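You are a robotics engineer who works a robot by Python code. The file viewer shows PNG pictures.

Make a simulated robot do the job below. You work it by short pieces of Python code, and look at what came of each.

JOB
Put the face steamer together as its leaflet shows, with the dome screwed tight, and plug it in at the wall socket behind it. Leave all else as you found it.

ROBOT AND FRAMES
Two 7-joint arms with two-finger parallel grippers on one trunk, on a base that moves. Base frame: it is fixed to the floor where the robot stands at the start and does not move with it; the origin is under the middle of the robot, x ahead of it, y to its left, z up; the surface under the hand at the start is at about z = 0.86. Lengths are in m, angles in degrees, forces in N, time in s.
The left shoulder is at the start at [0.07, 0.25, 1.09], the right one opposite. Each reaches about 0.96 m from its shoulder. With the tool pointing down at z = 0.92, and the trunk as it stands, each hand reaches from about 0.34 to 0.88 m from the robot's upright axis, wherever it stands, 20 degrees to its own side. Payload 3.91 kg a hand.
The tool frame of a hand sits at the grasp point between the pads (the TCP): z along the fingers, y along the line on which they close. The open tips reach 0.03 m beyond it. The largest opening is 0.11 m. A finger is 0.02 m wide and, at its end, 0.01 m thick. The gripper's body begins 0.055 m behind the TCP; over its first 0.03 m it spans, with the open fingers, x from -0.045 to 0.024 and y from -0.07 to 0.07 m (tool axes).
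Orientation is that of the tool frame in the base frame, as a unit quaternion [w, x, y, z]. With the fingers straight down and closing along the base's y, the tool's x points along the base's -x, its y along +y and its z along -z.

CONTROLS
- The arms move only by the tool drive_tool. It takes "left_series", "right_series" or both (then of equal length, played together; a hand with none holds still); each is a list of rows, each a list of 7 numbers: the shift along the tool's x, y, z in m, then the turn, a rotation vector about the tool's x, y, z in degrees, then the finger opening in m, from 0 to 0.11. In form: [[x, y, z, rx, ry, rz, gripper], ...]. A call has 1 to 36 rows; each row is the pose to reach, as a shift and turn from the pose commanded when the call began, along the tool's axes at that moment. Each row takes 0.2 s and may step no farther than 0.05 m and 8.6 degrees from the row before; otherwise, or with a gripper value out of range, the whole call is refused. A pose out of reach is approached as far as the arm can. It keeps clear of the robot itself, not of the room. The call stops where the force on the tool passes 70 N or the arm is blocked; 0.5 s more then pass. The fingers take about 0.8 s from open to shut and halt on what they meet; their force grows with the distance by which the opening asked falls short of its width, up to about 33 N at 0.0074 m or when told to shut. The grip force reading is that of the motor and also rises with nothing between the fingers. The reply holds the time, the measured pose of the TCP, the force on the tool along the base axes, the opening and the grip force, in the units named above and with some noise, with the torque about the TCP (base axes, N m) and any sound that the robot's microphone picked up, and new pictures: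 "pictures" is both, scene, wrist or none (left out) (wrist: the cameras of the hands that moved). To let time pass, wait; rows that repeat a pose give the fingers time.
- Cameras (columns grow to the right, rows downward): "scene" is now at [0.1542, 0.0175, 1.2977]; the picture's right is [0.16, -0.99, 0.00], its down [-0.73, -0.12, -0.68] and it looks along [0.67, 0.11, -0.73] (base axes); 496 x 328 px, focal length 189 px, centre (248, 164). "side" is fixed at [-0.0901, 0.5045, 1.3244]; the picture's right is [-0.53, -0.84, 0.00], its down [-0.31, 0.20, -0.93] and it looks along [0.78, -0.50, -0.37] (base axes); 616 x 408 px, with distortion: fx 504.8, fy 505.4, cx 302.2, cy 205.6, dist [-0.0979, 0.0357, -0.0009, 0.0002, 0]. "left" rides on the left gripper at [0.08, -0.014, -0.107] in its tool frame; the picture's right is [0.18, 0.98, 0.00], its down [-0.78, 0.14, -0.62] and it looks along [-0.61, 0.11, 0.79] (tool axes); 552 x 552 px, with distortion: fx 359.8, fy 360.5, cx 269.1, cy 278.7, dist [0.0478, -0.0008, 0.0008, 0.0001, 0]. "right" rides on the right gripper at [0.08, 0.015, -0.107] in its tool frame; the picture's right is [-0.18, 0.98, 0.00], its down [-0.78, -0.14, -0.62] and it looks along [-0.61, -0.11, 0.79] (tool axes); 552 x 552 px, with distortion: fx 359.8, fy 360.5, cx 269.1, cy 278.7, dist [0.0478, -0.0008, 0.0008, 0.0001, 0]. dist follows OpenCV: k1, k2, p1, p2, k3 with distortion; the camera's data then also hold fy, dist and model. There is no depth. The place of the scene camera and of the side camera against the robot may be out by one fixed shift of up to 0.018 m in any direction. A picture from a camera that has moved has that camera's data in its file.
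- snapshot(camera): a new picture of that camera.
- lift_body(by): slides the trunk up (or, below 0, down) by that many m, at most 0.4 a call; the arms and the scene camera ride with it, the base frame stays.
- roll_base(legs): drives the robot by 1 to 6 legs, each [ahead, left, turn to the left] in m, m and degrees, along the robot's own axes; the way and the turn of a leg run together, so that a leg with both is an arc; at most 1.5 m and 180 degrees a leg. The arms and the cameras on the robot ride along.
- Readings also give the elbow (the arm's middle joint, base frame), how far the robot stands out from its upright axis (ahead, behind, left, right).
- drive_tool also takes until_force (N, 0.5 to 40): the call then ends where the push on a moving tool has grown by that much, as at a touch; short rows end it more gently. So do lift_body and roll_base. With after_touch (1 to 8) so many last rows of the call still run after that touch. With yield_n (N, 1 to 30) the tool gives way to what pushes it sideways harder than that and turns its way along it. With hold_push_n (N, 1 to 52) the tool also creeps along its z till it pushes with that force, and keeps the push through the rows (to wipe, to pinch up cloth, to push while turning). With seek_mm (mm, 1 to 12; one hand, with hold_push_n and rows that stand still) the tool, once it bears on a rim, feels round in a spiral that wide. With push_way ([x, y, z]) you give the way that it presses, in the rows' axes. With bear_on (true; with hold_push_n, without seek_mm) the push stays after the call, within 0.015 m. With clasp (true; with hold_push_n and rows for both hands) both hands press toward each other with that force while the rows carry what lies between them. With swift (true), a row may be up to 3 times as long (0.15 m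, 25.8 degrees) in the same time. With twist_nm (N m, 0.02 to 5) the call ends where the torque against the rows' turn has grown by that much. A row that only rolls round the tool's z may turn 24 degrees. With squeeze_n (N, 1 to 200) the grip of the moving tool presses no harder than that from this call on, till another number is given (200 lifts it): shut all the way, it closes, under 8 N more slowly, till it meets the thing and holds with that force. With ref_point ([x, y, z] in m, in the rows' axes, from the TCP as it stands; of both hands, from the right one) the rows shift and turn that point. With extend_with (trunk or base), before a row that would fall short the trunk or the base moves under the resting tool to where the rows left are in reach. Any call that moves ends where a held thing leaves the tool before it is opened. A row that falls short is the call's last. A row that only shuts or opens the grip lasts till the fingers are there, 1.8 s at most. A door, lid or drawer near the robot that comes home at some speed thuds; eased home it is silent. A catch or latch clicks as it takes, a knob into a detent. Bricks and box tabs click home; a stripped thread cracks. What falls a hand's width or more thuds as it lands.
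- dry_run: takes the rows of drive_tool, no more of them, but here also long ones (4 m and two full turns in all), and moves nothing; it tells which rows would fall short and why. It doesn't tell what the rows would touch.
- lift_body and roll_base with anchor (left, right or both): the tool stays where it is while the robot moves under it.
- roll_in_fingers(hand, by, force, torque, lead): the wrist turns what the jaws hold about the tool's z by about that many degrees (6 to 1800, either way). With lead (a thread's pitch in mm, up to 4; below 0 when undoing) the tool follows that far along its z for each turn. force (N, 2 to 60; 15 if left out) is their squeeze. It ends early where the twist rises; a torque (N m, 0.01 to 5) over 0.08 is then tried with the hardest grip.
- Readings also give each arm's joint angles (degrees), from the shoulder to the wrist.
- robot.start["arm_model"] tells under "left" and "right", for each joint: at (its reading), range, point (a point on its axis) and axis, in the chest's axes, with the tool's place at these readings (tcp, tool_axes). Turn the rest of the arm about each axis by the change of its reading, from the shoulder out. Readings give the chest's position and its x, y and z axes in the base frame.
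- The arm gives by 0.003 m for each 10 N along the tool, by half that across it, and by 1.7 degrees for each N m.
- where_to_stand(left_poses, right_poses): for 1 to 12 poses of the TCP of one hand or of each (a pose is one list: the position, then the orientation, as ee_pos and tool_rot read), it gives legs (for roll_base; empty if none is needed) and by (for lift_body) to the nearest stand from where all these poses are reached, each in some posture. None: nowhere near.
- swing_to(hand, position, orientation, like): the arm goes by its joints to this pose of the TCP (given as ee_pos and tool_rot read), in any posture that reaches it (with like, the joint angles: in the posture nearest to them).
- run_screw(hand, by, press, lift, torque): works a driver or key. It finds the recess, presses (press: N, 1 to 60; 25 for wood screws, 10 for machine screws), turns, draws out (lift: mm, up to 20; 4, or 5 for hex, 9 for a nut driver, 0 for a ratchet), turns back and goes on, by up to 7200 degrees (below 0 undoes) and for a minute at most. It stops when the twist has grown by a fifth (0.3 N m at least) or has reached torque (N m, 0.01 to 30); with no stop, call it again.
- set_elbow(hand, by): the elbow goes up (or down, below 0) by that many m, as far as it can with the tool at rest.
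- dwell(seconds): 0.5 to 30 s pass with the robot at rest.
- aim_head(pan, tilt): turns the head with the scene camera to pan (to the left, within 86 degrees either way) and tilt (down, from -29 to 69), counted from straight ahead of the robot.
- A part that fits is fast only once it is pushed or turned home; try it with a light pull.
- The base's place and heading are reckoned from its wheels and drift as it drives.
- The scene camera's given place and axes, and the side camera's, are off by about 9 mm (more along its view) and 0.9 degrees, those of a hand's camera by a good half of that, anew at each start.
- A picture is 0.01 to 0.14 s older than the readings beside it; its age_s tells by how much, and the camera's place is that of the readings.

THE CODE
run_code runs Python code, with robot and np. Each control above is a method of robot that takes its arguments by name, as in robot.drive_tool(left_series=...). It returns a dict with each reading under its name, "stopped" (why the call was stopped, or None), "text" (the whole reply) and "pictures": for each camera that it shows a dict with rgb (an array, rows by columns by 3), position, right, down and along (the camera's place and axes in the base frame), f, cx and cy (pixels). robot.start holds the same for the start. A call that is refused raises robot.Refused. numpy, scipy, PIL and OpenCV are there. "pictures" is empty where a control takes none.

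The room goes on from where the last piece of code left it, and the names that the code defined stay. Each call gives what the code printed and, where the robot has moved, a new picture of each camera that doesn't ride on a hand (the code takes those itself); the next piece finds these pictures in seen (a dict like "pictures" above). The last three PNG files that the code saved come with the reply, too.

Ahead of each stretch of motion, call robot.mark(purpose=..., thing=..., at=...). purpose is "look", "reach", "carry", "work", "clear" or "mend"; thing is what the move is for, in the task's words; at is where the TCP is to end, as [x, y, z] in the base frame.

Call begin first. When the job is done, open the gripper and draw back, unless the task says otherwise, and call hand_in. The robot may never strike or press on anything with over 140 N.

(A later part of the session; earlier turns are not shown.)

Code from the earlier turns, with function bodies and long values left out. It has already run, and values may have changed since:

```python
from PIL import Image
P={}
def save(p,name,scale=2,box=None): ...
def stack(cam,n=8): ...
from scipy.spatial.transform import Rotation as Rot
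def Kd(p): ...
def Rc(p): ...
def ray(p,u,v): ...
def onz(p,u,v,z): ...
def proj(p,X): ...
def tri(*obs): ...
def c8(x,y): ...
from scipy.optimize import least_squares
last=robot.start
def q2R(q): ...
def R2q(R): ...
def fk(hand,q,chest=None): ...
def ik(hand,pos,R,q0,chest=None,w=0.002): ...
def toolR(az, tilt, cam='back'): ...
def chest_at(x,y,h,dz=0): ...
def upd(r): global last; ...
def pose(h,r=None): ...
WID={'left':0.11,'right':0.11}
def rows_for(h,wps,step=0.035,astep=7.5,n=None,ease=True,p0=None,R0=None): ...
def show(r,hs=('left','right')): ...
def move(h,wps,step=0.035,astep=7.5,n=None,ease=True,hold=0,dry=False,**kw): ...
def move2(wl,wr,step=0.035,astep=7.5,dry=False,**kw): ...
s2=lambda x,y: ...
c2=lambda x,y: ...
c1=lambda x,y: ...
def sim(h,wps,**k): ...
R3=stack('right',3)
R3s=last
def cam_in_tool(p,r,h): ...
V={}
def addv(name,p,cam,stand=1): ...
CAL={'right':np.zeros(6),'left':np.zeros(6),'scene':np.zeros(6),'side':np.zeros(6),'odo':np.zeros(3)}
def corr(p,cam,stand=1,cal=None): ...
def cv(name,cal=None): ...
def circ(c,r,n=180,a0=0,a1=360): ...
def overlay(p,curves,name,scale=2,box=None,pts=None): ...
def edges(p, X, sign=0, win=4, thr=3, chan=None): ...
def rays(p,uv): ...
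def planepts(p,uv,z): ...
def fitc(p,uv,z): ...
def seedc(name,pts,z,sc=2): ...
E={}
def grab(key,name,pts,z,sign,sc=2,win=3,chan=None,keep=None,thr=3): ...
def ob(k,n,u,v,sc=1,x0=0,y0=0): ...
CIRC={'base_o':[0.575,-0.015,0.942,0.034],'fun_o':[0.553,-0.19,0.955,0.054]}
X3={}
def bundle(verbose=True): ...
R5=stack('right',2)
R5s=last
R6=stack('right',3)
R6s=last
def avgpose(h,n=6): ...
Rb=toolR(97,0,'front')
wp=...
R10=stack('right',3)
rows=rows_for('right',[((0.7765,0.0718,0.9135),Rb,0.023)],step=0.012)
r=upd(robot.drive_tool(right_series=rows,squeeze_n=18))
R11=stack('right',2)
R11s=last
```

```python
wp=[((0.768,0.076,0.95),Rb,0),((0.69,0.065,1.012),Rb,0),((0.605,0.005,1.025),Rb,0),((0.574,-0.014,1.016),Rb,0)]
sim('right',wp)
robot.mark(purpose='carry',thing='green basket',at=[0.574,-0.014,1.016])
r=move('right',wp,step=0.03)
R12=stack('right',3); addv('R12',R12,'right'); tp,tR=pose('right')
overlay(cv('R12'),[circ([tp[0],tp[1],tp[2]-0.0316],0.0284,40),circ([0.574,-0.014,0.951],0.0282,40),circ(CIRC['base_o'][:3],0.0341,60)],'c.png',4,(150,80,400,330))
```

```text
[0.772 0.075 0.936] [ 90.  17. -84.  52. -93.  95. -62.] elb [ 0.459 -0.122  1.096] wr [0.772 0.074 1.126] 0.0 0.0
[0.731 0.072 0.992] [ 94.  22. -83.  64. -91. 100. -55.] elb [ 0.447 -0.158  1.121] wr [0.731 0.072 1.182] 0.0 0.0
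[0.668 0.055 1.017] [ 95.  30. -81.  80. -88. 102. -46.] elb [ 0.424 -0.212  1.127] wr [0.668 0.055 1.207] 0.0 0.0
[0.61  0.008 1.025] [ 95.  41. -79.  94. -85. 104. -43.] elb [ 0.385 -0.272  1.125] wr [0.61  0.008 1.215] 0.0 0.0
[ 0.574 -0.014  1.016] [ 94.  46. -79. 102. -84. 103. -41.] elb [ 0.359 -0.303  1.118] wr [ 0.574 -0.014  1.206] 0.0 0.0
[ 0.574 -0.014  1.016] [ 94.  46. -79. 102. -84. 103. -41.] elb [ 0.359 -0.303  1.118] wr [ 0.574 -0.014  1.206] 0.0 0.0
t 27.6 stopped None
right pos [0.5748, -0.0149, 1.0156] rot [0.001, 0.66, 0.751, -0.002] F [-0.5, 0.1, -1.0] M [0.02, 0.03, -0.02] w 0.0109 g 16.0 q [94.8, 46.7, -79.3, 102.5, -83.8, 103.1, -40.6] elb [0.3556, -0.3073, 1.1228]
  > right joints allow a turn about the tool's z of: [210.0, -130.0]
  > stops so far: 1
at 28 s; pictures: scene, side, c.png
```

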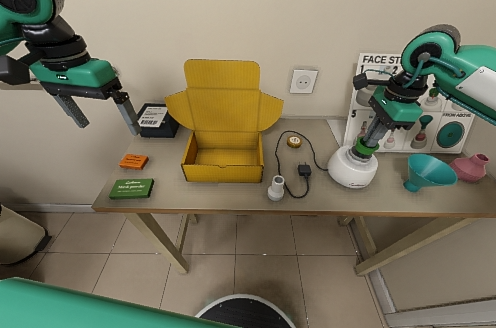

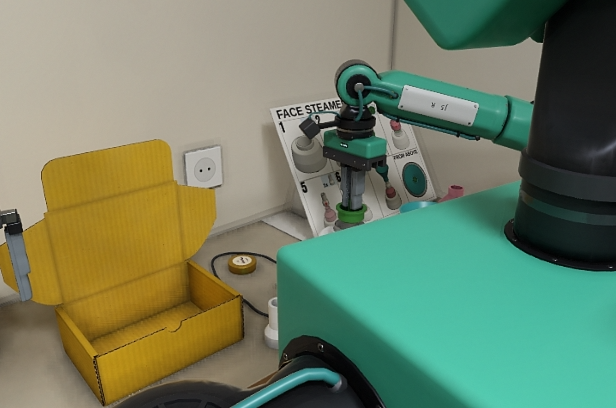

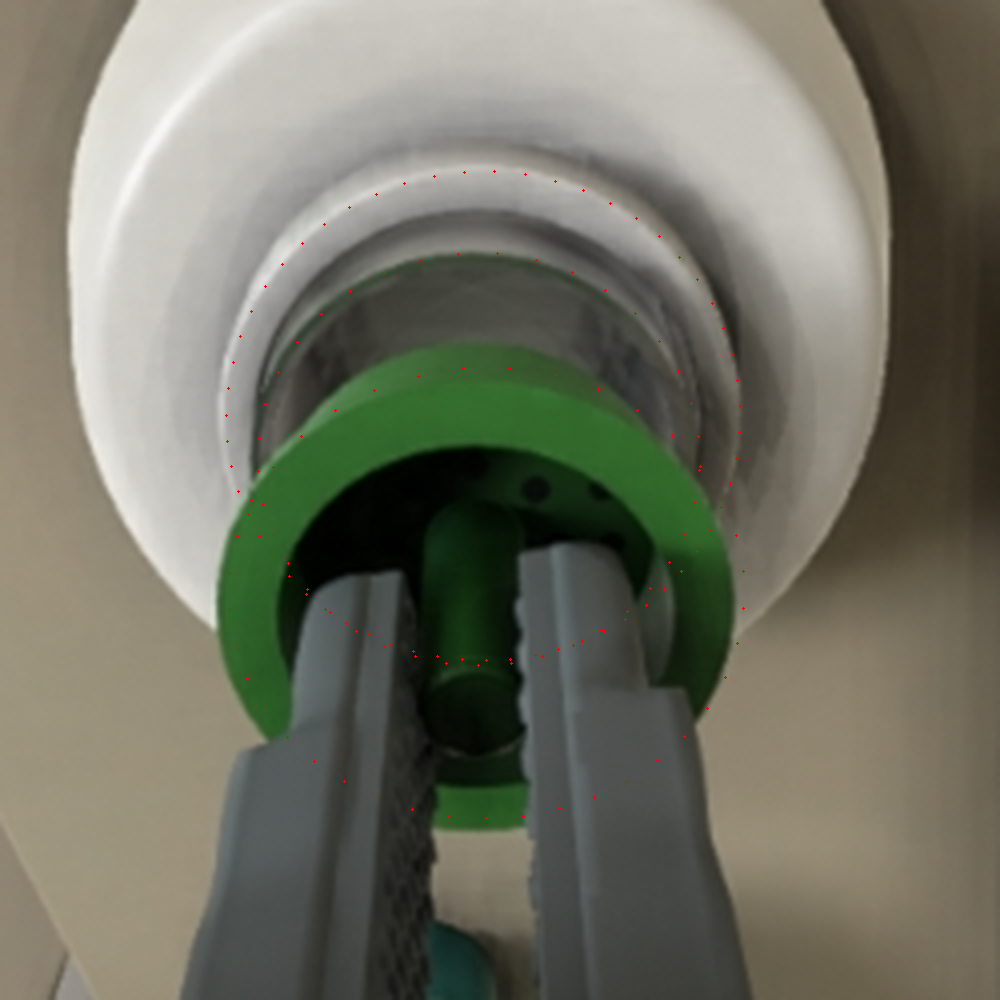

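```python
robot.mark(purpose='carry',thing='green basket',at=[0.5747,-0.0127,0.986])
r=move('right',[((0.5747,-0.0127,1.009),None,0),((0.5747,-0.0127,0.978),None,0)],step=0.005,ease=False,until_force=5)
R13=stack('right',2); C13=stack('scene',4); save(C13,'a.png',10,(320,110,400,195)); save(R13,'c.png',4,(150,80,400,330))
```

```text
t 29.8 stopped stopped in row 8 (right hand): the force on the tool changed by as much as was asked; the commanded pose now lies on the row's line, as far along as the tool got
right pos [0.5741, -0.0121, 0.9848] rot [0.001, 0.66, 0.751, -0.002] F [0.1, 0.2, -0.7] M [-0.03, 0.03, 0.02] w 0.0109 g 16.0 q [92.1, 46.8, -80.3, 103.7, -86.1, 100.7, -40.2] elb [0.3572, -0.3062, 1.1087]
  > right joints allow a turn about the tool's z of: [210.0, -130.0]
  > stops so far: 1
  > stopped in row 8 (right hand): the force on the tool changed by as much as was asked; the commanded pose now lies on the row's line, as far along as the tool got
at 30 s; pictures: scene, side, a.png, c.png
```

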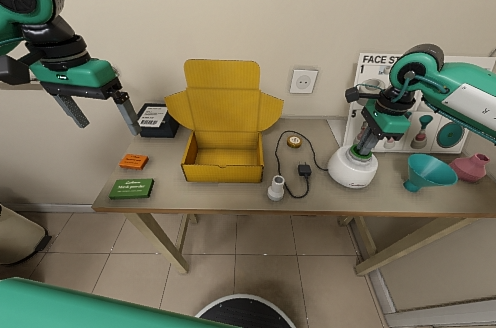

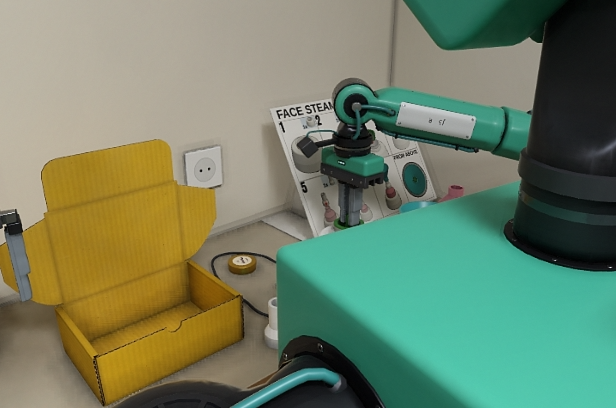

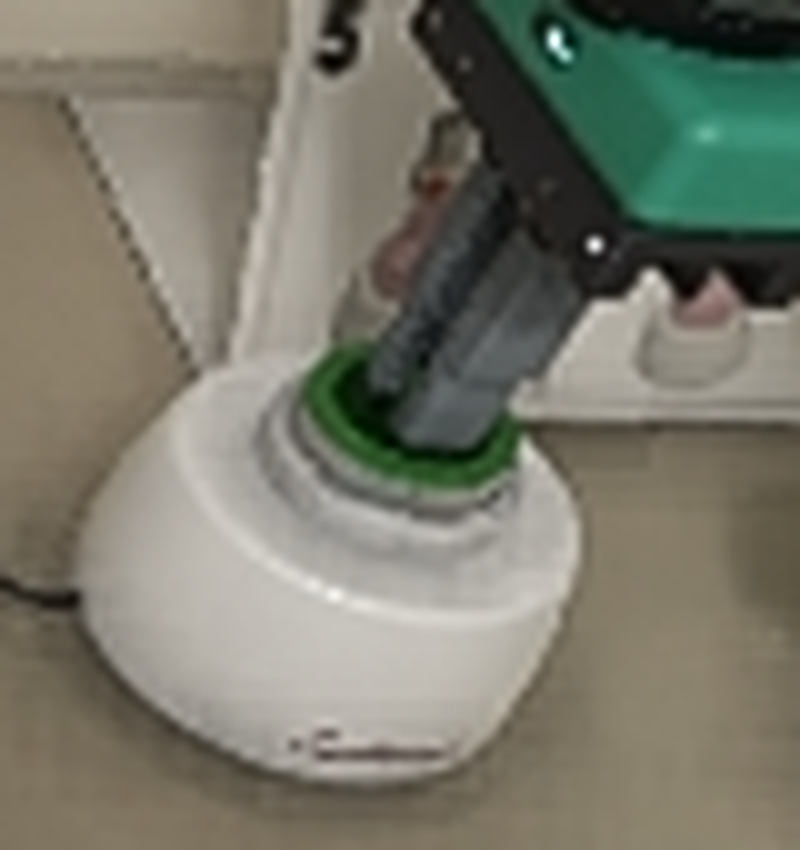

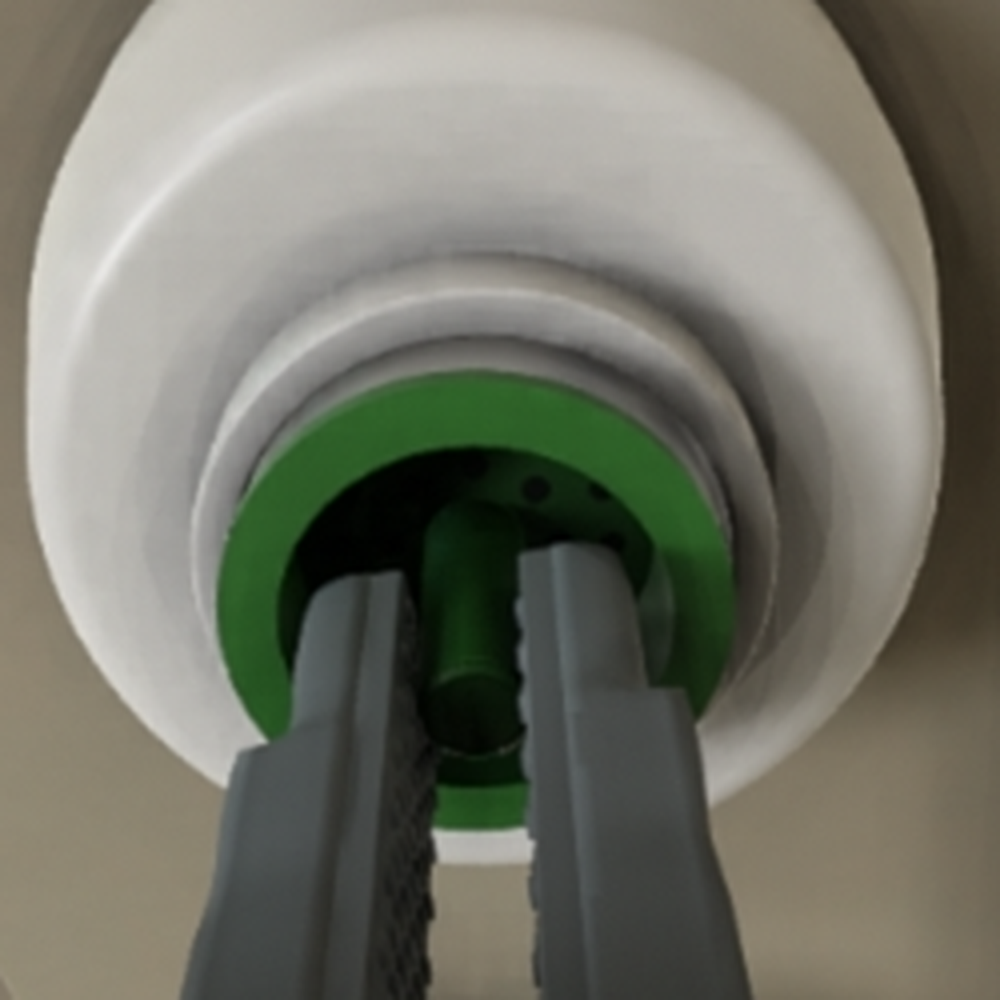

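```python
for n,(u,v,z) in dict(skirt1=(1028,925,0),skirt2=(985,760,0),tabR1=(1332,600,.86),tabR2=(1240,480,.86),leafBR=(1192,432,.863)).items():
    print(n,onz(cv('C'),u/3,v/3,z))
print('dome skirt front foot',onz(cv('C'),1183/3,514/3,0.86),onz(cv('C2'),1410/3,545/3,0.86),onz(cv('S'),1095/2.4,531/2.4,0.86))
print(tri((cv('C'),1214/3,440/3),(cv('S'),1094/2.4,448/2.4)),tri((cv('C2'),1455/3,468/3),(cv('S'),1094/2.4,448/2.4)),tri((cv('C2'),1455/3,468/3),(cv('C'),1214/3,440/3)))
d=X3['dome']; cs=[circ([d[0],d[1],0.86],0.04,40),circ([d[0],d[1],0.885],0.04,40),circ(d,0.017,20)]
a=overlay(cv('C'),cs,None,10,(370,130,425,180)); b=overlay(cv('S'),cs,None,10,(425,175,480,225)); c=overlay(cv('C2'),cs,None,10,(441,140,496,190))
W=Image.new('RGB',(1650,500)); [W.paste(im,(550*i,0)) for i,im in enumerate([a,b,c])]; W.save('a.png')
```

```text
skirt1 [ 0.348  -0.5116  0.    ]
skirt2 [ 0.6341 -0.464   0.    ]
tabR1 [ 0.5189 -0.4851  0.86  ]
tabR2 [ 0.6726 -0.4629  0.86  ]
leafBR [ 0.7455 -0.4346  0.863 ]
dome skirt front foot [ 0.6057 -0.381   0.86  ] [ 0.6048 -0.3769  0.86  ] [ 0.6139 -0.3589  0.86  ]
(array([ 0.65  , -0.3865,  0.9281]), [0.0006, 0.0006]) (array([ 0.6493, -0.3851,  0.9291]), [0.0001, 0.0001]) (array([ 0.6508, -0.3875,  0.9274]), [0.0005, 0.0005])
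at 30 s; pictures: a.png
```

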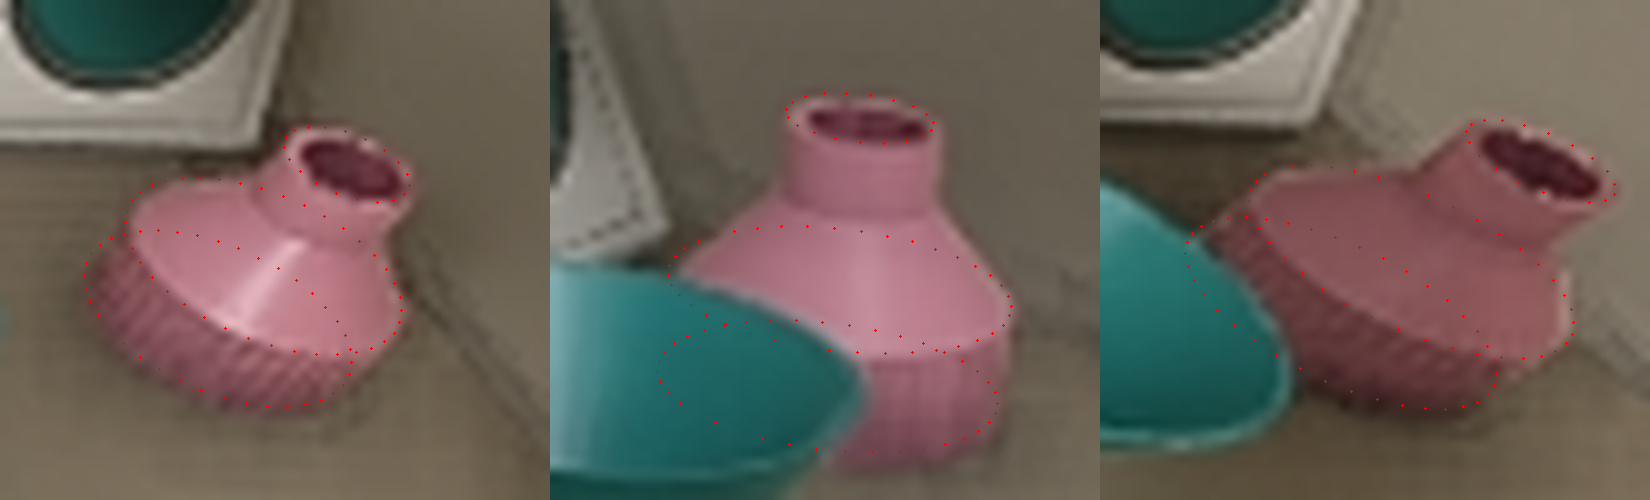

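```python
Rd=toolR(99,0,'front')
wp=[((0.575,-0.014,1.02),None,0.028),((0.59,-0.09,1.04),Rd,0.06),((0.63,-0.28,1.035),Rd,0.10),((0.649,-0.384,0.985),Rd,0.10)]
WID['right']=0.024
sim('right',wp)
robot.mark(purpose='clear',thing='green basket',at=[0.575,-0.014,1.02])
rows=[[0,0,0,0,0,0,0.024]]+rows_for('right',wp[:1],step=0.02)
r=upd(robot.drive_tool(right_series=rows)); WID['right']=0.028; show(r,('right',))
R14=stack('right',2); addv('R14',R14,'right'); save(R14,'a.png',2)
robot.mark(purpose='reach',thing='dome',at=[0.649,-0.384,0.985])
r=move('right',wp[1:],step=0.032)
R15=stack('right',3); addv('R15',R15,'right')
overlay(cv('R15'),cs,'c.png',2)
```

```text
[ 0.574 -0.013  1.008] [ 94.  46. -80. 102. -85. 103. -41.] elb [ 0.359 -0.302  1.117] wr [ 0.575 -0.012  1.198] 0.0 0.0
[ 0.584 -0.057  1.037] [ 96.  49. -78.  99. -84. 106. -48.] elb [ 0.342 -0.318  1.126] wr [ 0.584 -0.057  1.227] 0.0 0.0
[ 0.598 -0.127  1.04 ] [ 96.  54. -78.  94. -85. 106. -59.] elb [ 0.315 -0.341  1.124] wr [ 0.598 -0.127  1.23 ] 0.0 0.0
[ 0.612 -0.193  1.039] [ 96.  58. -79.  87. -87. 107. -69.] elb [ 0.296 -0.355  1.122] wr [ 0.612 -0.193  1.229] 0.0 0.0
[ 0.626 -0.258  1.036] [ 96.  60. -79.  79. -90. 107. -79.] elb [ 0.286 -0.362  1.121] wr [ 0.626 -0.258  1.226] 0.0 0.0
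[ 0.638 -0.32   1.024] [ 96.  60. -80.  71. -92. 105. -89.] elb [ 0.283 -0.365  1.119] wr [ 0.638 -0.32   1.214] 0.0 0.0
[ 0.647 -0.373  0.993] [ 94.  60. -81.  62. -94. 102. -97.] elb [ 0.284 -0.364  1.11 ] wr [ 0.647 -0.373  1.183] 0.0 0.0
[ 0.649 -0.384  0.985] [ 93.  60. -82.  60. -94. 101. -99.] elb [ 0.285 -0.364  1.108] wr [ 0.649 -0.384  1.175] 0.0 0.0
t 31.1 stopped None
right pos [0.5757, -0.0137, 1.0195] rot [0.0, 0.66, 0.751, -0.003] F [-0.5, 0.1, -0.3] M [-0.02, 0.0, 0.03] w 0.028 g 0.0 q [94.7, 46.3, -78.7, 102.1, -83.7, 103.9, -40.6] elb [0.3584, -0.3063, 1.1205]
  > right joints allow a turn about the tool's z of: [210.0, -130.0]
  > stops so far: 1
t 34.8 stopped None
right pos [0.649, -0.3852, 0.9872] rot [0.001, 0.649, 0.761, 0.002] F [-0.2, -0.7, -0.4] M [0.0, 0.01, 0.02] w 0.1001 g 0.0 q [92.3, 61.0, -80.0, 62.0, -94.7, 100.8, -98.5] elb [0.282, -0.368, 1.1094]
  > right joints allow a turn about the tool's z of: [270.0, -70.0]
  > stops so far: 1
at 35 s; pictures: scene, side, a.png, c.png
```

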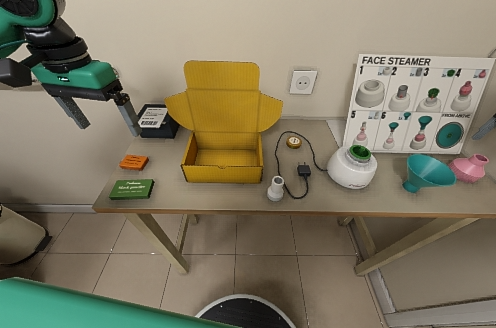

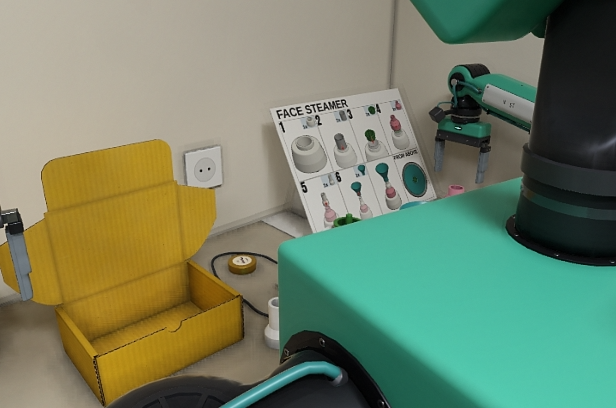

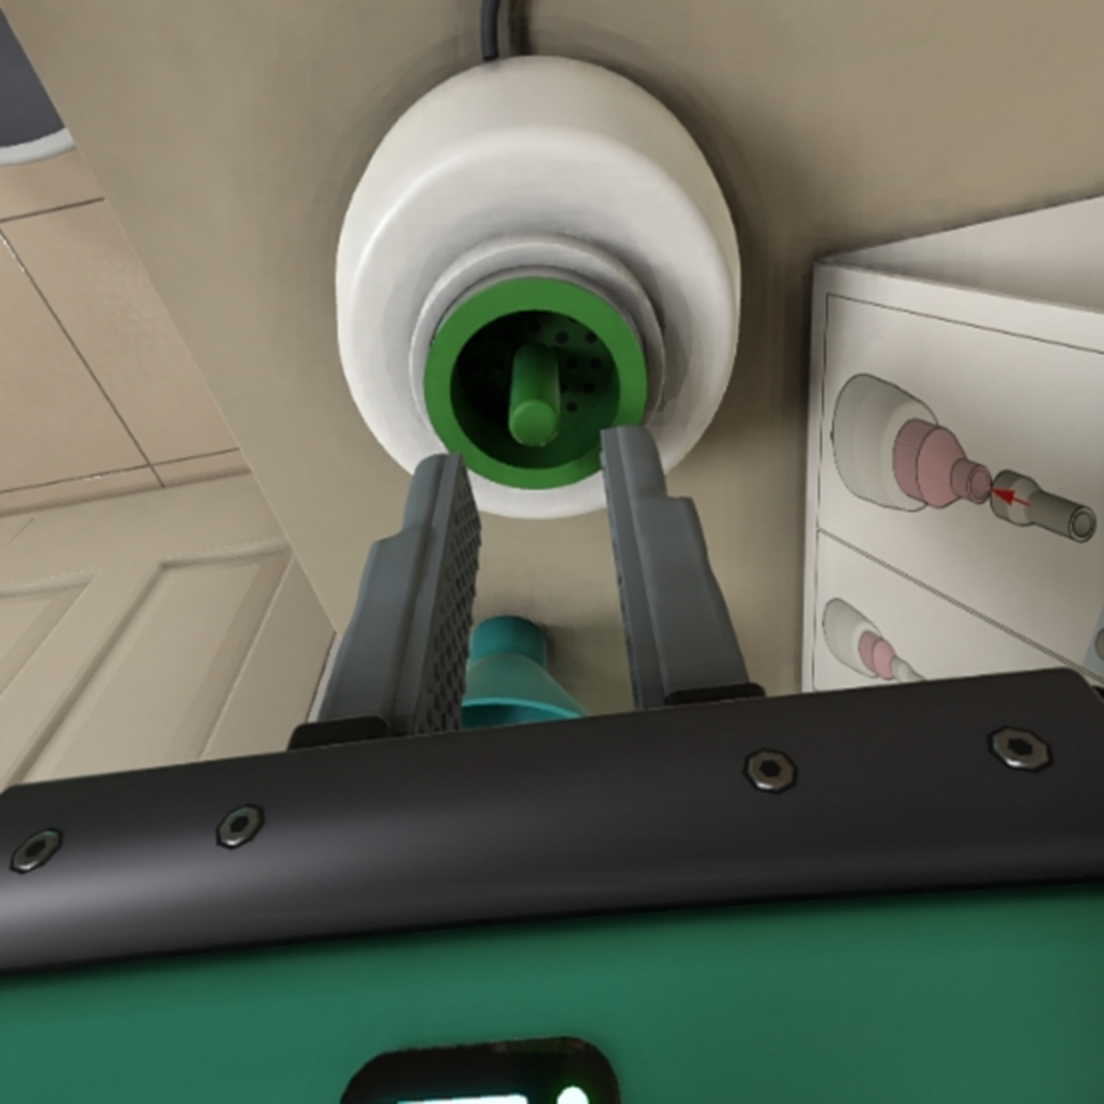

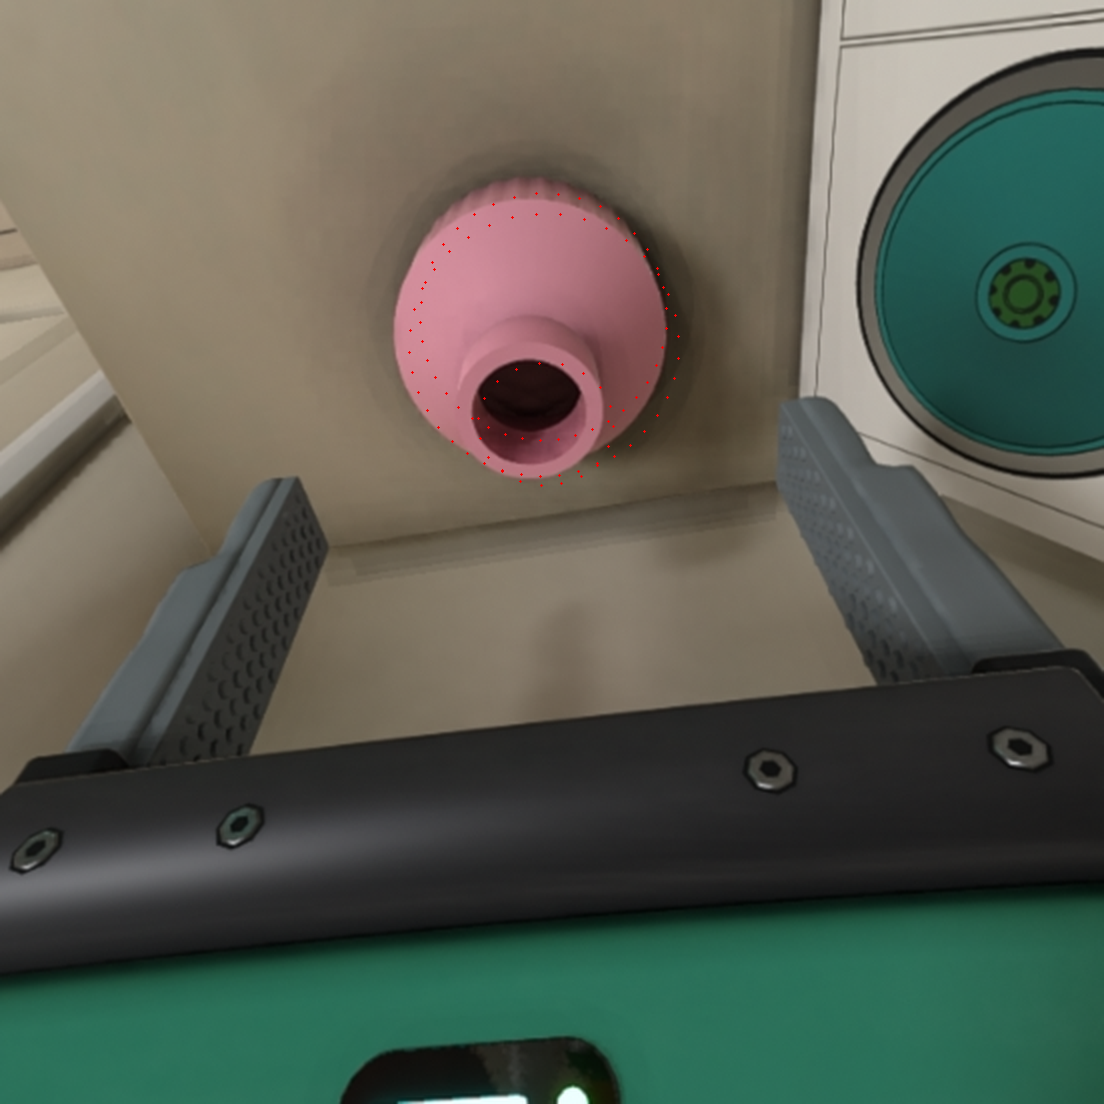

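```python
S15=stack('side',8); C15=stack('scene',6); addv('C15',C15,'scene')
save(S15,'a.png',7,(265,85,440,240))
grab('dome_i','R15',[(472,410),(490,372),(530,360),(575,380),(587,412),(530,464),(488,448)],0.928,1)
grab('dome_sk','R15',[(394,330),(410,275),(440,228),(530,198),(625,232),(667,330),(640,410),(415,405)],0.885,0,chan=[1,-1,0],keep=lambda u,v: 275<v<440 and (u<450 or u>610))
ob('dome','R15',*proj(cv('R15'),[[*fitc(cv('R15'),E[('dome_i','R15')],0.928)[:2],0.928]])[0])
bundle(False); print(X3['dome'],CAL)
p=cv('R15')
for z in (0.924,0.928,0.932): print('top',z,fitc(p,E[('dome_i','R15')],z))
sk=np.array([(440,228),(480,206),(530,198),(580,206),(625,232)])/2
for z in (0.881,0.885,0.889): print('skirt',z,fitc(p,np.vstack([E[('dome_sk','R15')],sk,sk,sk]),z))
ft=np.array([(450,207),(490,184),(530,178),(570,184),(605,204)])/2
for z in (0.856,0.86): print('foot',planepts(p,ft,z)[:,:2])
print('wall foot',onz(p,330/2,547/2,0.86),onz(p,775/2,481/2,0.86))
```

```text
dome_i R15 [ 0.6462 -0.3831  0.0142] 119
dome_sk R15 [ 0.6463 -0.3829  0.04  ] 54
base_o [ 0.5747 -0.0136  0.941   0.0341]
base_i [ 0.5745 -0.0138  0.9427  0.0289]
cup_o [0.7296 0.2829 0.9172 0.0282]
bask_o [0.7766 0.0715 0.881  0.0284]
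bask_i [0.7766 0.0717 0.8815 0.0216]
[ 0.6463 -0.3817  0.9307] {'right': array([-0.0008,  0.    ,  0.0004,  0.0086,  0.005 , -0.0062]), 'left': array([ 0.0042,  0.0028,  0.0036, -0.0038,  0.0059, -0.0004]), 'scene': array([-0.0039, -0.0011, -0.0142, -0.0102,  0.0091, -0.0249]), 'side': array([ 0.0003, -0.0082, -0.0071, -0.0101, -0.0038, -0.0026]), 'odo': array([-0.0005,  0.0017,  0.0009])}
top 0.924 [ 0.6461 -0.385   0.0145]
top 0.928 [ 0.6462 -0.383   0.0142]
top 0.932 [ 0.6463 -0.3811  0.0138]
skirt 0.881 [ 0.6462 -0.3842  0.0408]
skirt 0.885 [ 0.6463 -0.3827  0.04  ]
skirt 0.889 [ 0.6463 -0.3811  0.0393]
foot [[ 0.6228 -0.3506]
 [ 0.6352 -0.3447]
 [ 0.6469 -0.3433]
 [ 0.6587 -0.3451]
 [ 0.6692 -0.3506]]
foot [[ 0.6233 -0.3498]
 [ 0.6354 -0.344 ]
 [ 0.647  -0.3426]
 [ 0.6585 -0.3443]
 [ 0.6688 -0.3497]]
wall foot [ 0.5639 -0.4729  0.86  ] [ 0.7364 -0.4454  0.86  ]
at 35 s; pictures: a.png
```

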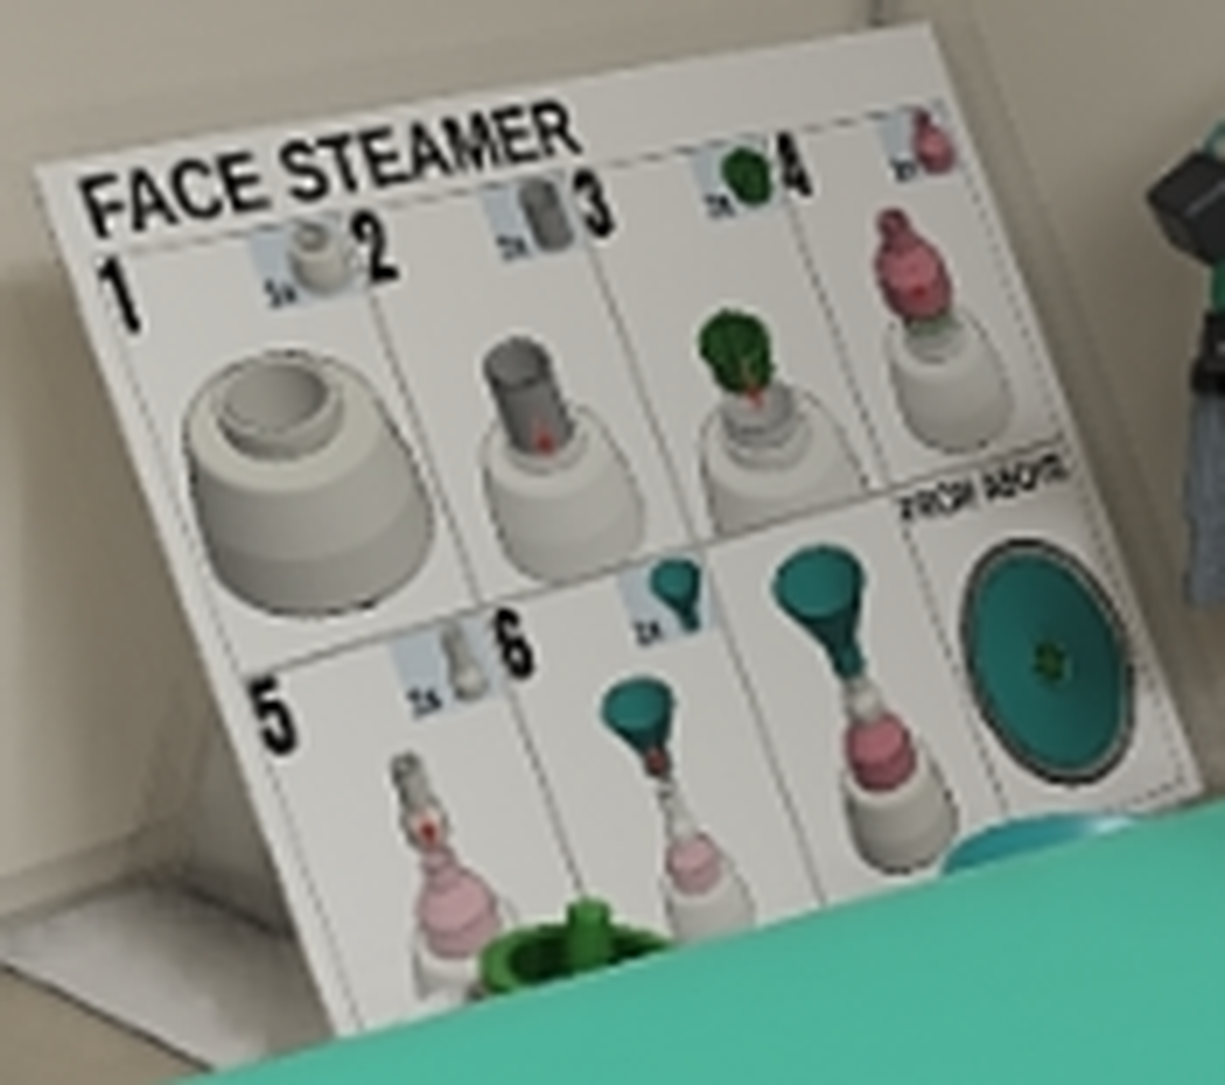

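```python
robot.mark(purpose='reach',thing='dome',at=[0.6463,-0.3828,0.897])
r=move('right',[((0.6463,-0.3828,0.94),Rd,0.098),((0.6463,-0.3828,0.897),Rd,0.094)],step=0.02)
R16=stack('right',2); addv('R16',R16,'right'); p=cv('R16')
e=edges(p,circ([0.6462,-0.383,0.928],0.0142,100),1,8); E[('dome_i','R16')]=e
for z in (0.926,0.928,0.93): print('top',z,fitc(p,e,z),fitc(cv('R15'),E[('dome_i','R15')],z))
overlay(p,[circ([0.6463,-0.3828,0.885],0.04,50)],'c.png',2,None,e)
```

```text
t 36.7 stopped None
right pos [0.6461, -0.3835, 0.8931] rot [0.001, 0.649, 0.761, 0.002] F [0.7, -0.5, -0.1] M [0.0, -0.02, 0.01] w 0.0941 g 0.1 q [83.5, 62.4, -80.7, 64.2, -94.1, 91.4, -97.6] elb [0.2729, -0.3746, 1.0764]
  > right joints allow a turn about the tool's z of: [270.0, -70.0]
  > stops so far: 1
top 0.926 [ 0.646  -0.3848  0.0143] [ 0.6462 -0.384   0.0144]
top 0.928 [ 0.646  -0.3826  0.0139] [ 0.6462 -0.383   0.0142]
top 0.93 [ 0.6461 -0.3804  0.0135] [ 0.6463 -0.382   0.014 ]
at 37 s; pictures: scene, side, c.png
```

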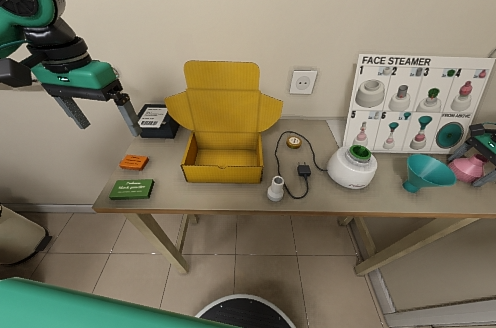

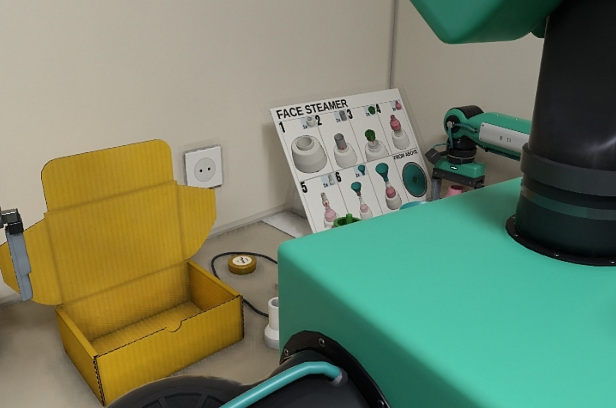

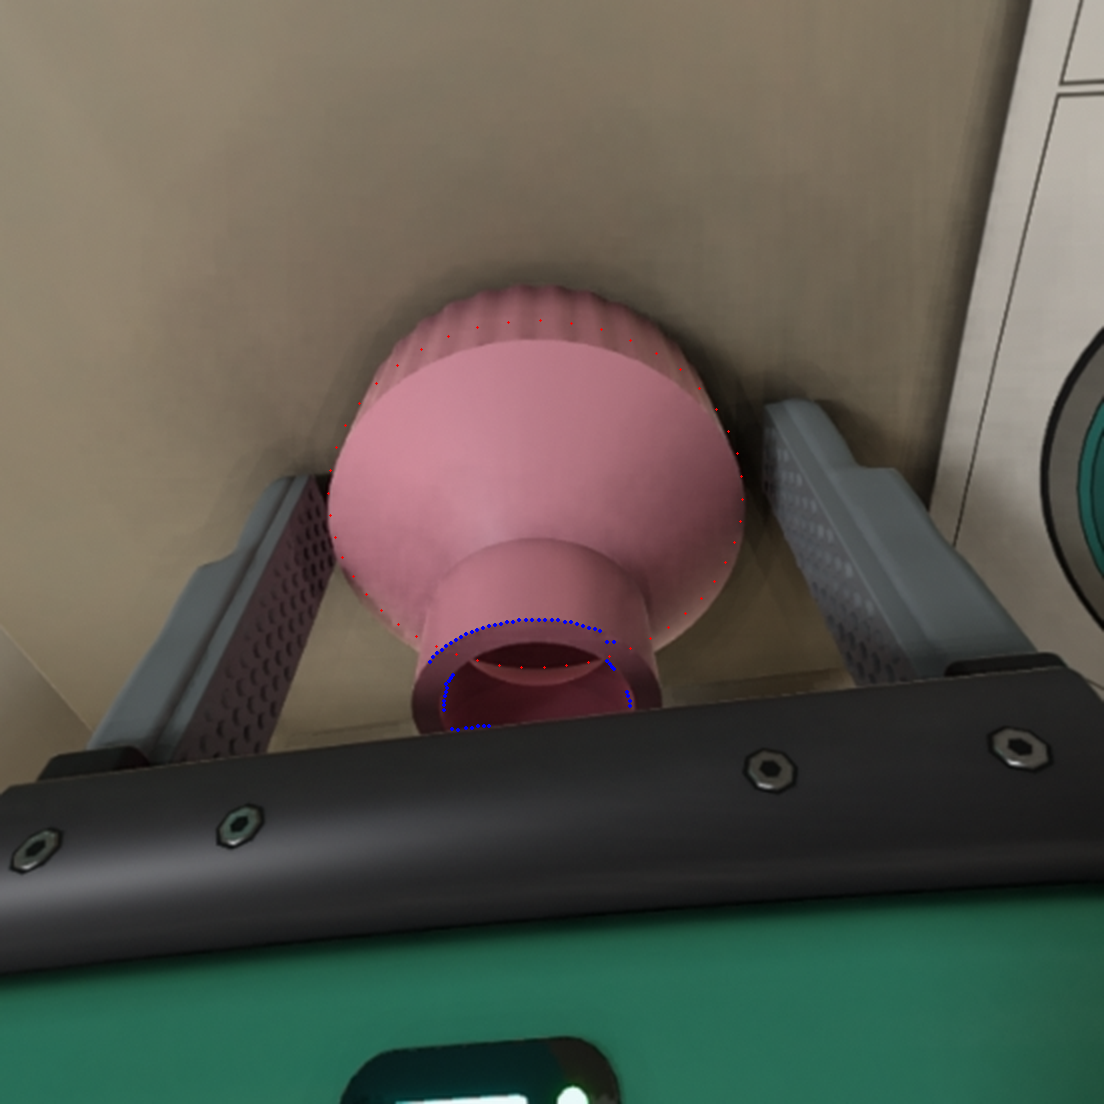

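```python
E.pop(('dome_i','R16'))
sk16=np.array([(329,510),(338,455),(372,402),(440,357),(490,343),(540,339),(600,347),(660,370),(715,420),(744,490),(735,560),(700,618),(665,648),(415,650),(370,605),(340,560)])/2
ft16=np.array([(420,325),(470,295),(530,285),(590,292),(640,316)])/2
top16=np.array([(443,706),(460,672),(500,648),(540,642),(590,652),(620,677),(632,704)])/2
topo16=np.array([(411,710),(428,663),(480,629),(540,619),(600,631),(645,664),(662,703)])/2
p15=cv('R15');p16=cv('R16')
def f(x):
    c=x[:2]; r=[]
    for p,uv,z,rad,w in [(p16,sk16,x[2],x[3],1),(p15,np.vstack([E[('dome_sk','R15')][::5],sk]),x[2],x[3],1),(p16,ft16,x[6],x[3],0.5),(p15,ft,x[6],x[3],0.5),(p16,top16,x[4],x[5],1),(p15,E[('dome_i','R15')][::10],x[4],x[5],1),(p16,topo16,x[4],x[7],1)]:
        r+=list(w*1000*(np.linalg.norm(planepts(p,uv,z)[:,:2]-c,axis=1)-rad))
    return np.array(r)
s=least_squares(f,[0.646,-0.383,0.885,0.04,0.928,0.014,0.86,0.018]); print(s.x,np.std(s.fun))
DOME=s.x
for z in (0.883,0.885,0.887,0.889): print(z,fitc(p16,sk16,z))
```

```text
[ 0.6465 -0.3791  0.895   0.0378  0.936   0.0134  0.8704  0.0171] 0.434073890459749
0.883 [ 0.6466 -0.388   0.0416]
0.885 [ 0.6466 -0.3866  0.0409]
0.887 [ 0.6466 -0.3852  0.0402]
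0.889 [ 0.6466 -0.3837  0.0395]
at 37 s; pictures: none, as the robot has not moved
```

```python
save(R15,'a.png',7,(185,80,345,250)); save(R16,'b.png',5,(150,130,390,375))
print(R15['position'],R16['position'],R15['age_s'],R16['age_s'])
q=robot.snapshot(camera='right'); print(q.keys(), q['pictures']['right']['position'])
```

```text
[ 0.6502 -0.3018  1.0928] [ 0.6482 -0.3021  1.0021] 0.053 0.04
dict_keys(['stopped', 'text', 'taken', 'pictures']) [ 0.6482 -0.3021  1.0021]
at 37 s; pictures: a.png, b.png
```

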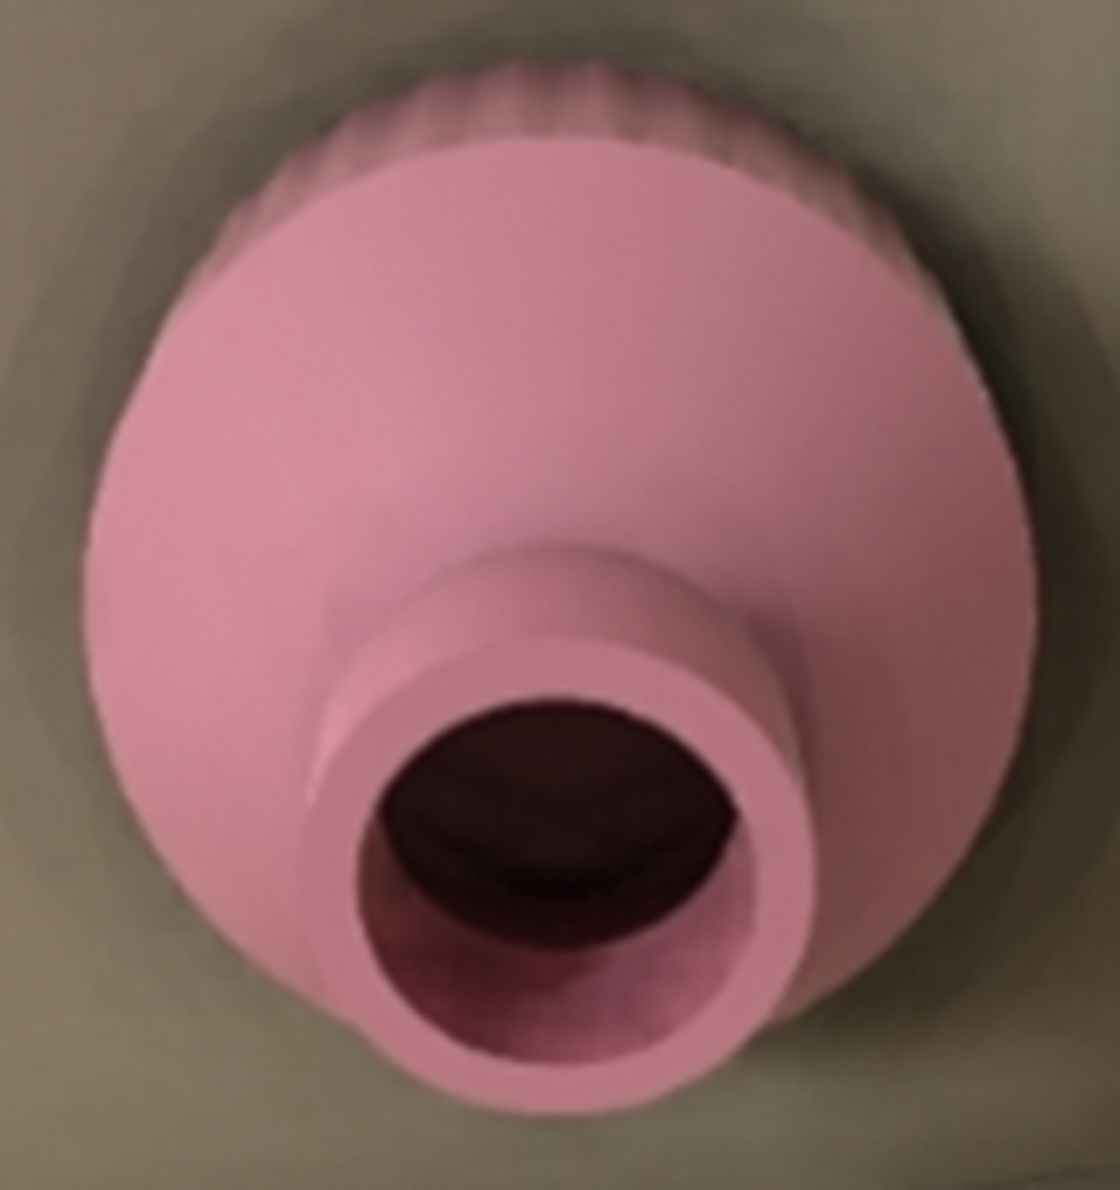

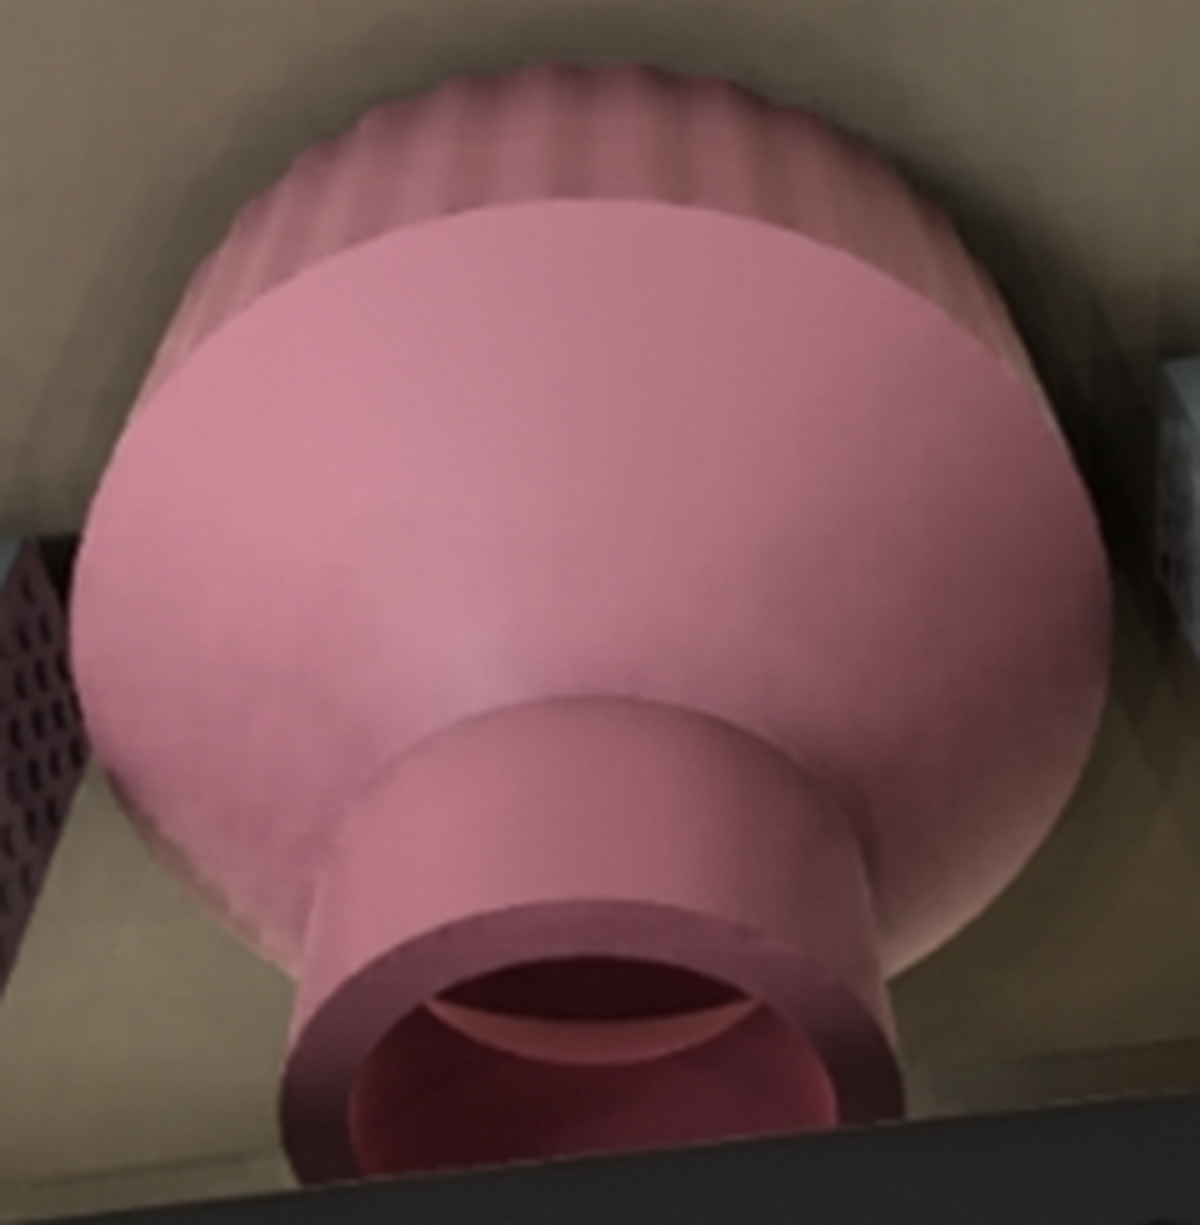

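```python
samples=[(P['right'],robot.start),(R3,R3s),(R5,R5s),(R6,R6s),(R11,R11s),(R16,last)]
cts=[cam_in_tool(p,r,'right') for p,r in samples]
print(np.array([c[0] for c in cts])); cRm=Rot.from_matrix([c[1] for c in cts]); print(np.degrees((cRm*cRm.mean().inv()).as_rotvec())); print(np.mean([c[0] for c in cts],0),cRm.mean().as_matrix().T)
for n in ['R3','R4','R5','R6','R7','R9','R10','R11','R12','R14','R15','R16']:
    p=V[n]['p']; R=Rc(p)@cRm.mean().as_matrix().T; print(n,p['position']-R@np.array([0.08,0.015,-0.107]),np.round(R2q(R),4))
def sub(name,pts,sc,x0,y0,z,sign=0,chan=None,keep=None,thr=1.0,win=2):
    p=cv(name); a=fitc(p,np.array(pts)/sc+[x0,y0],z); e=edges(p,circ([a[0],a[1],z],a[2],160),sign,win,thr,chan)
    return e[[keep((u-x0)*sc,(v-y0)*sc) for u,v in e]] if keep else e
sk15=sub('R15',[(84,600),(180,320),(350,175),(560,136),(760,180),(940,320),(1036,600),(930,890),(200,900)],7,185,80,0.887,0,[1,-0.6,0],lambda u,v:(v<240 or 400<v<980) and not(300<u<820 and v>500))
sk16=sub('R16',[(70,600),(150,390),(350,245),(590,199),(850,260),(1020,380),(1112,600),(1020,870),(200,890)],5,150,130,0.887,0,[1,-0.6,0],lambda u,v:(v<330 or 480<v<930) and not(280<u<900 and v>600) and not (u<110 and v>520))
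to16=sub('R16',[(280,1100),(340,980),(460,915),(590,898),(740,925),(850,1000),(905,1100)],5,150,130,0.93,0,None,lambda u,v:v<1000 or (v<1160 and u<300))
to15=sub('R15',[(305,880),(380,710),(560,635),(740,705),(817,880),(740,1050),(560,1116),(400,1065)],7,185,80,0.93,0,[1,-0.6,0],lambda u,v:v>1040 or (v<700))
def f(x):
    c=x[:2]; r=[]
    for p,uv,z,rad in [(p16,sk16,x[2],x[3]),(p15,sk15,x[2],x[3]),(p16,to16,x[4],x[5]),(p15,to15,x[4],x[5])]:
        r+=list(1000*(np.linalg.norm(planepts(p,uv,z)[:,:2]-c,axis=1)-rad))
    return np.array(r)
s=least_squares(f,[0.646,-0.383,0.885,0.04,0.928,0.018],loss='soft_l1',f_scale=0.2); print(s.x,np.std(s.fun))
for z in (0.884,0.887,0.89,0.893): print(z,fitc(p16,sk16,z),fitc(p15,sk15,z))
for z in (0.926,0.93,0.934): print(z,fitc(p16,to16,z),fitc(p15,to15,z))
overlay(p15,[],'a.png',5,(185,80,345,250),np.vstack([sk15,to15]));overlay(p16,[],'b.png',4,(150,130,390,375),np.vstack([sk16,to16]))
```

```text
[[ 0.0791  0.0147 -0.1044]
 [ 0.0805  0.015  -0.1067]
 [ 0.0784  0.0147 -0.1055]
 [ 0.0797  0.0141 -0.1054]
 [ 0.0816  0.0153 -0.1056]
 [ 0.0802  0.0154 -0.1088]]
[[-0.0848 -0.017   0.0623]
 [ 0.1235 -0.0866 -0.0721]
 [ 0.0206  0.1332 -0.0401]
 [-0.0184 -0.0926  0.0374]
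 [ 0.0037 -0.086  -0.0385]
 [-0.0446  0.1489  0.051 ]]
[ 0.0799  0.0149 -0.1061] [[-0.178   0.984   0.0006]
 [-0.776  -0.14   -0.615 ]
 [-0.6051 -0.1099  0.7885]]
R3 [0.7405 0.2242 0.9951] [-0.2199  0.6442  0.7045  0.2008]
R4 [0.7297 0.2701 0.9332] [-0.2222  0.6436  0.7043  0.2007]
R5 [0.7289 0.2723 0.9274] [-0.2218  0.6443  0.7028  0.2046]
R6 [ 0.6453 -0.0169  1.0261] [-0.2243  0.6442  0.7017  0.2055]
R7 [ 0.5725 -0.0251  1.0157] [-0.2206  0.6452  0.7027  0.2033]
R9 [ 0.5841 -0.009   1.0245] [-0.1722  0.6502  0.7243  0.1515]
R10 [0.7748 0.0725 0.9545] [-0.0006  0.663   0.7486  0.    ]
R11 [0.7747 0.0729 0.9119] [-0.0015  0.6636  0.7481  0.0015]
R12 [ 0.5734 -0.0142  1.0159] [ 0.0019  0.6605  0.7508 -0.0021]
R14 [ 0.5746 -0.0137  1.0188] [ 0.0008  0.6599  0.7514 -0.0029]
R15 [ 0.648  -0.383   0.9857] [0.0008 0.6503 0.7596 0.0015]
R16 [ 0.6464 -0.383   0.8947] [0.0003 0.6492 0.7606 0.0031]
[ 0.6464 -0.379   0.8953  0.0377  0.9363  0.0174] 0.3663827121785144
0.884 [ 0.6465 -0.3874  0.0412] [ 0.6463 -0.3833  0.0401]
0.887 [ 0.6466 -0.3853  0.0401] [ 0.6463 -0.3821  0.0396]
0.89 [ 0.6466 -0.3831  0.0391] [ 0.6464 -0.381   0.039 ]
0.893 [ 0.6466 -0.3809  0.038 ] [ 0.6464 -0.3798  0.0384]
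0.926 [ 0.6463 -0.3905  0.0196] [ 0.6462 -0.384   0.0186]
0.93 [ 0.6463 -0.3858  0.0185] [ 0.6463 -0.382   0.0182]
0.934 [ 0.6464 -0.3812  0.0175] [ 0.6463 -0.38    0.0177]
at 37 s; pictures: a.png, b.png
```

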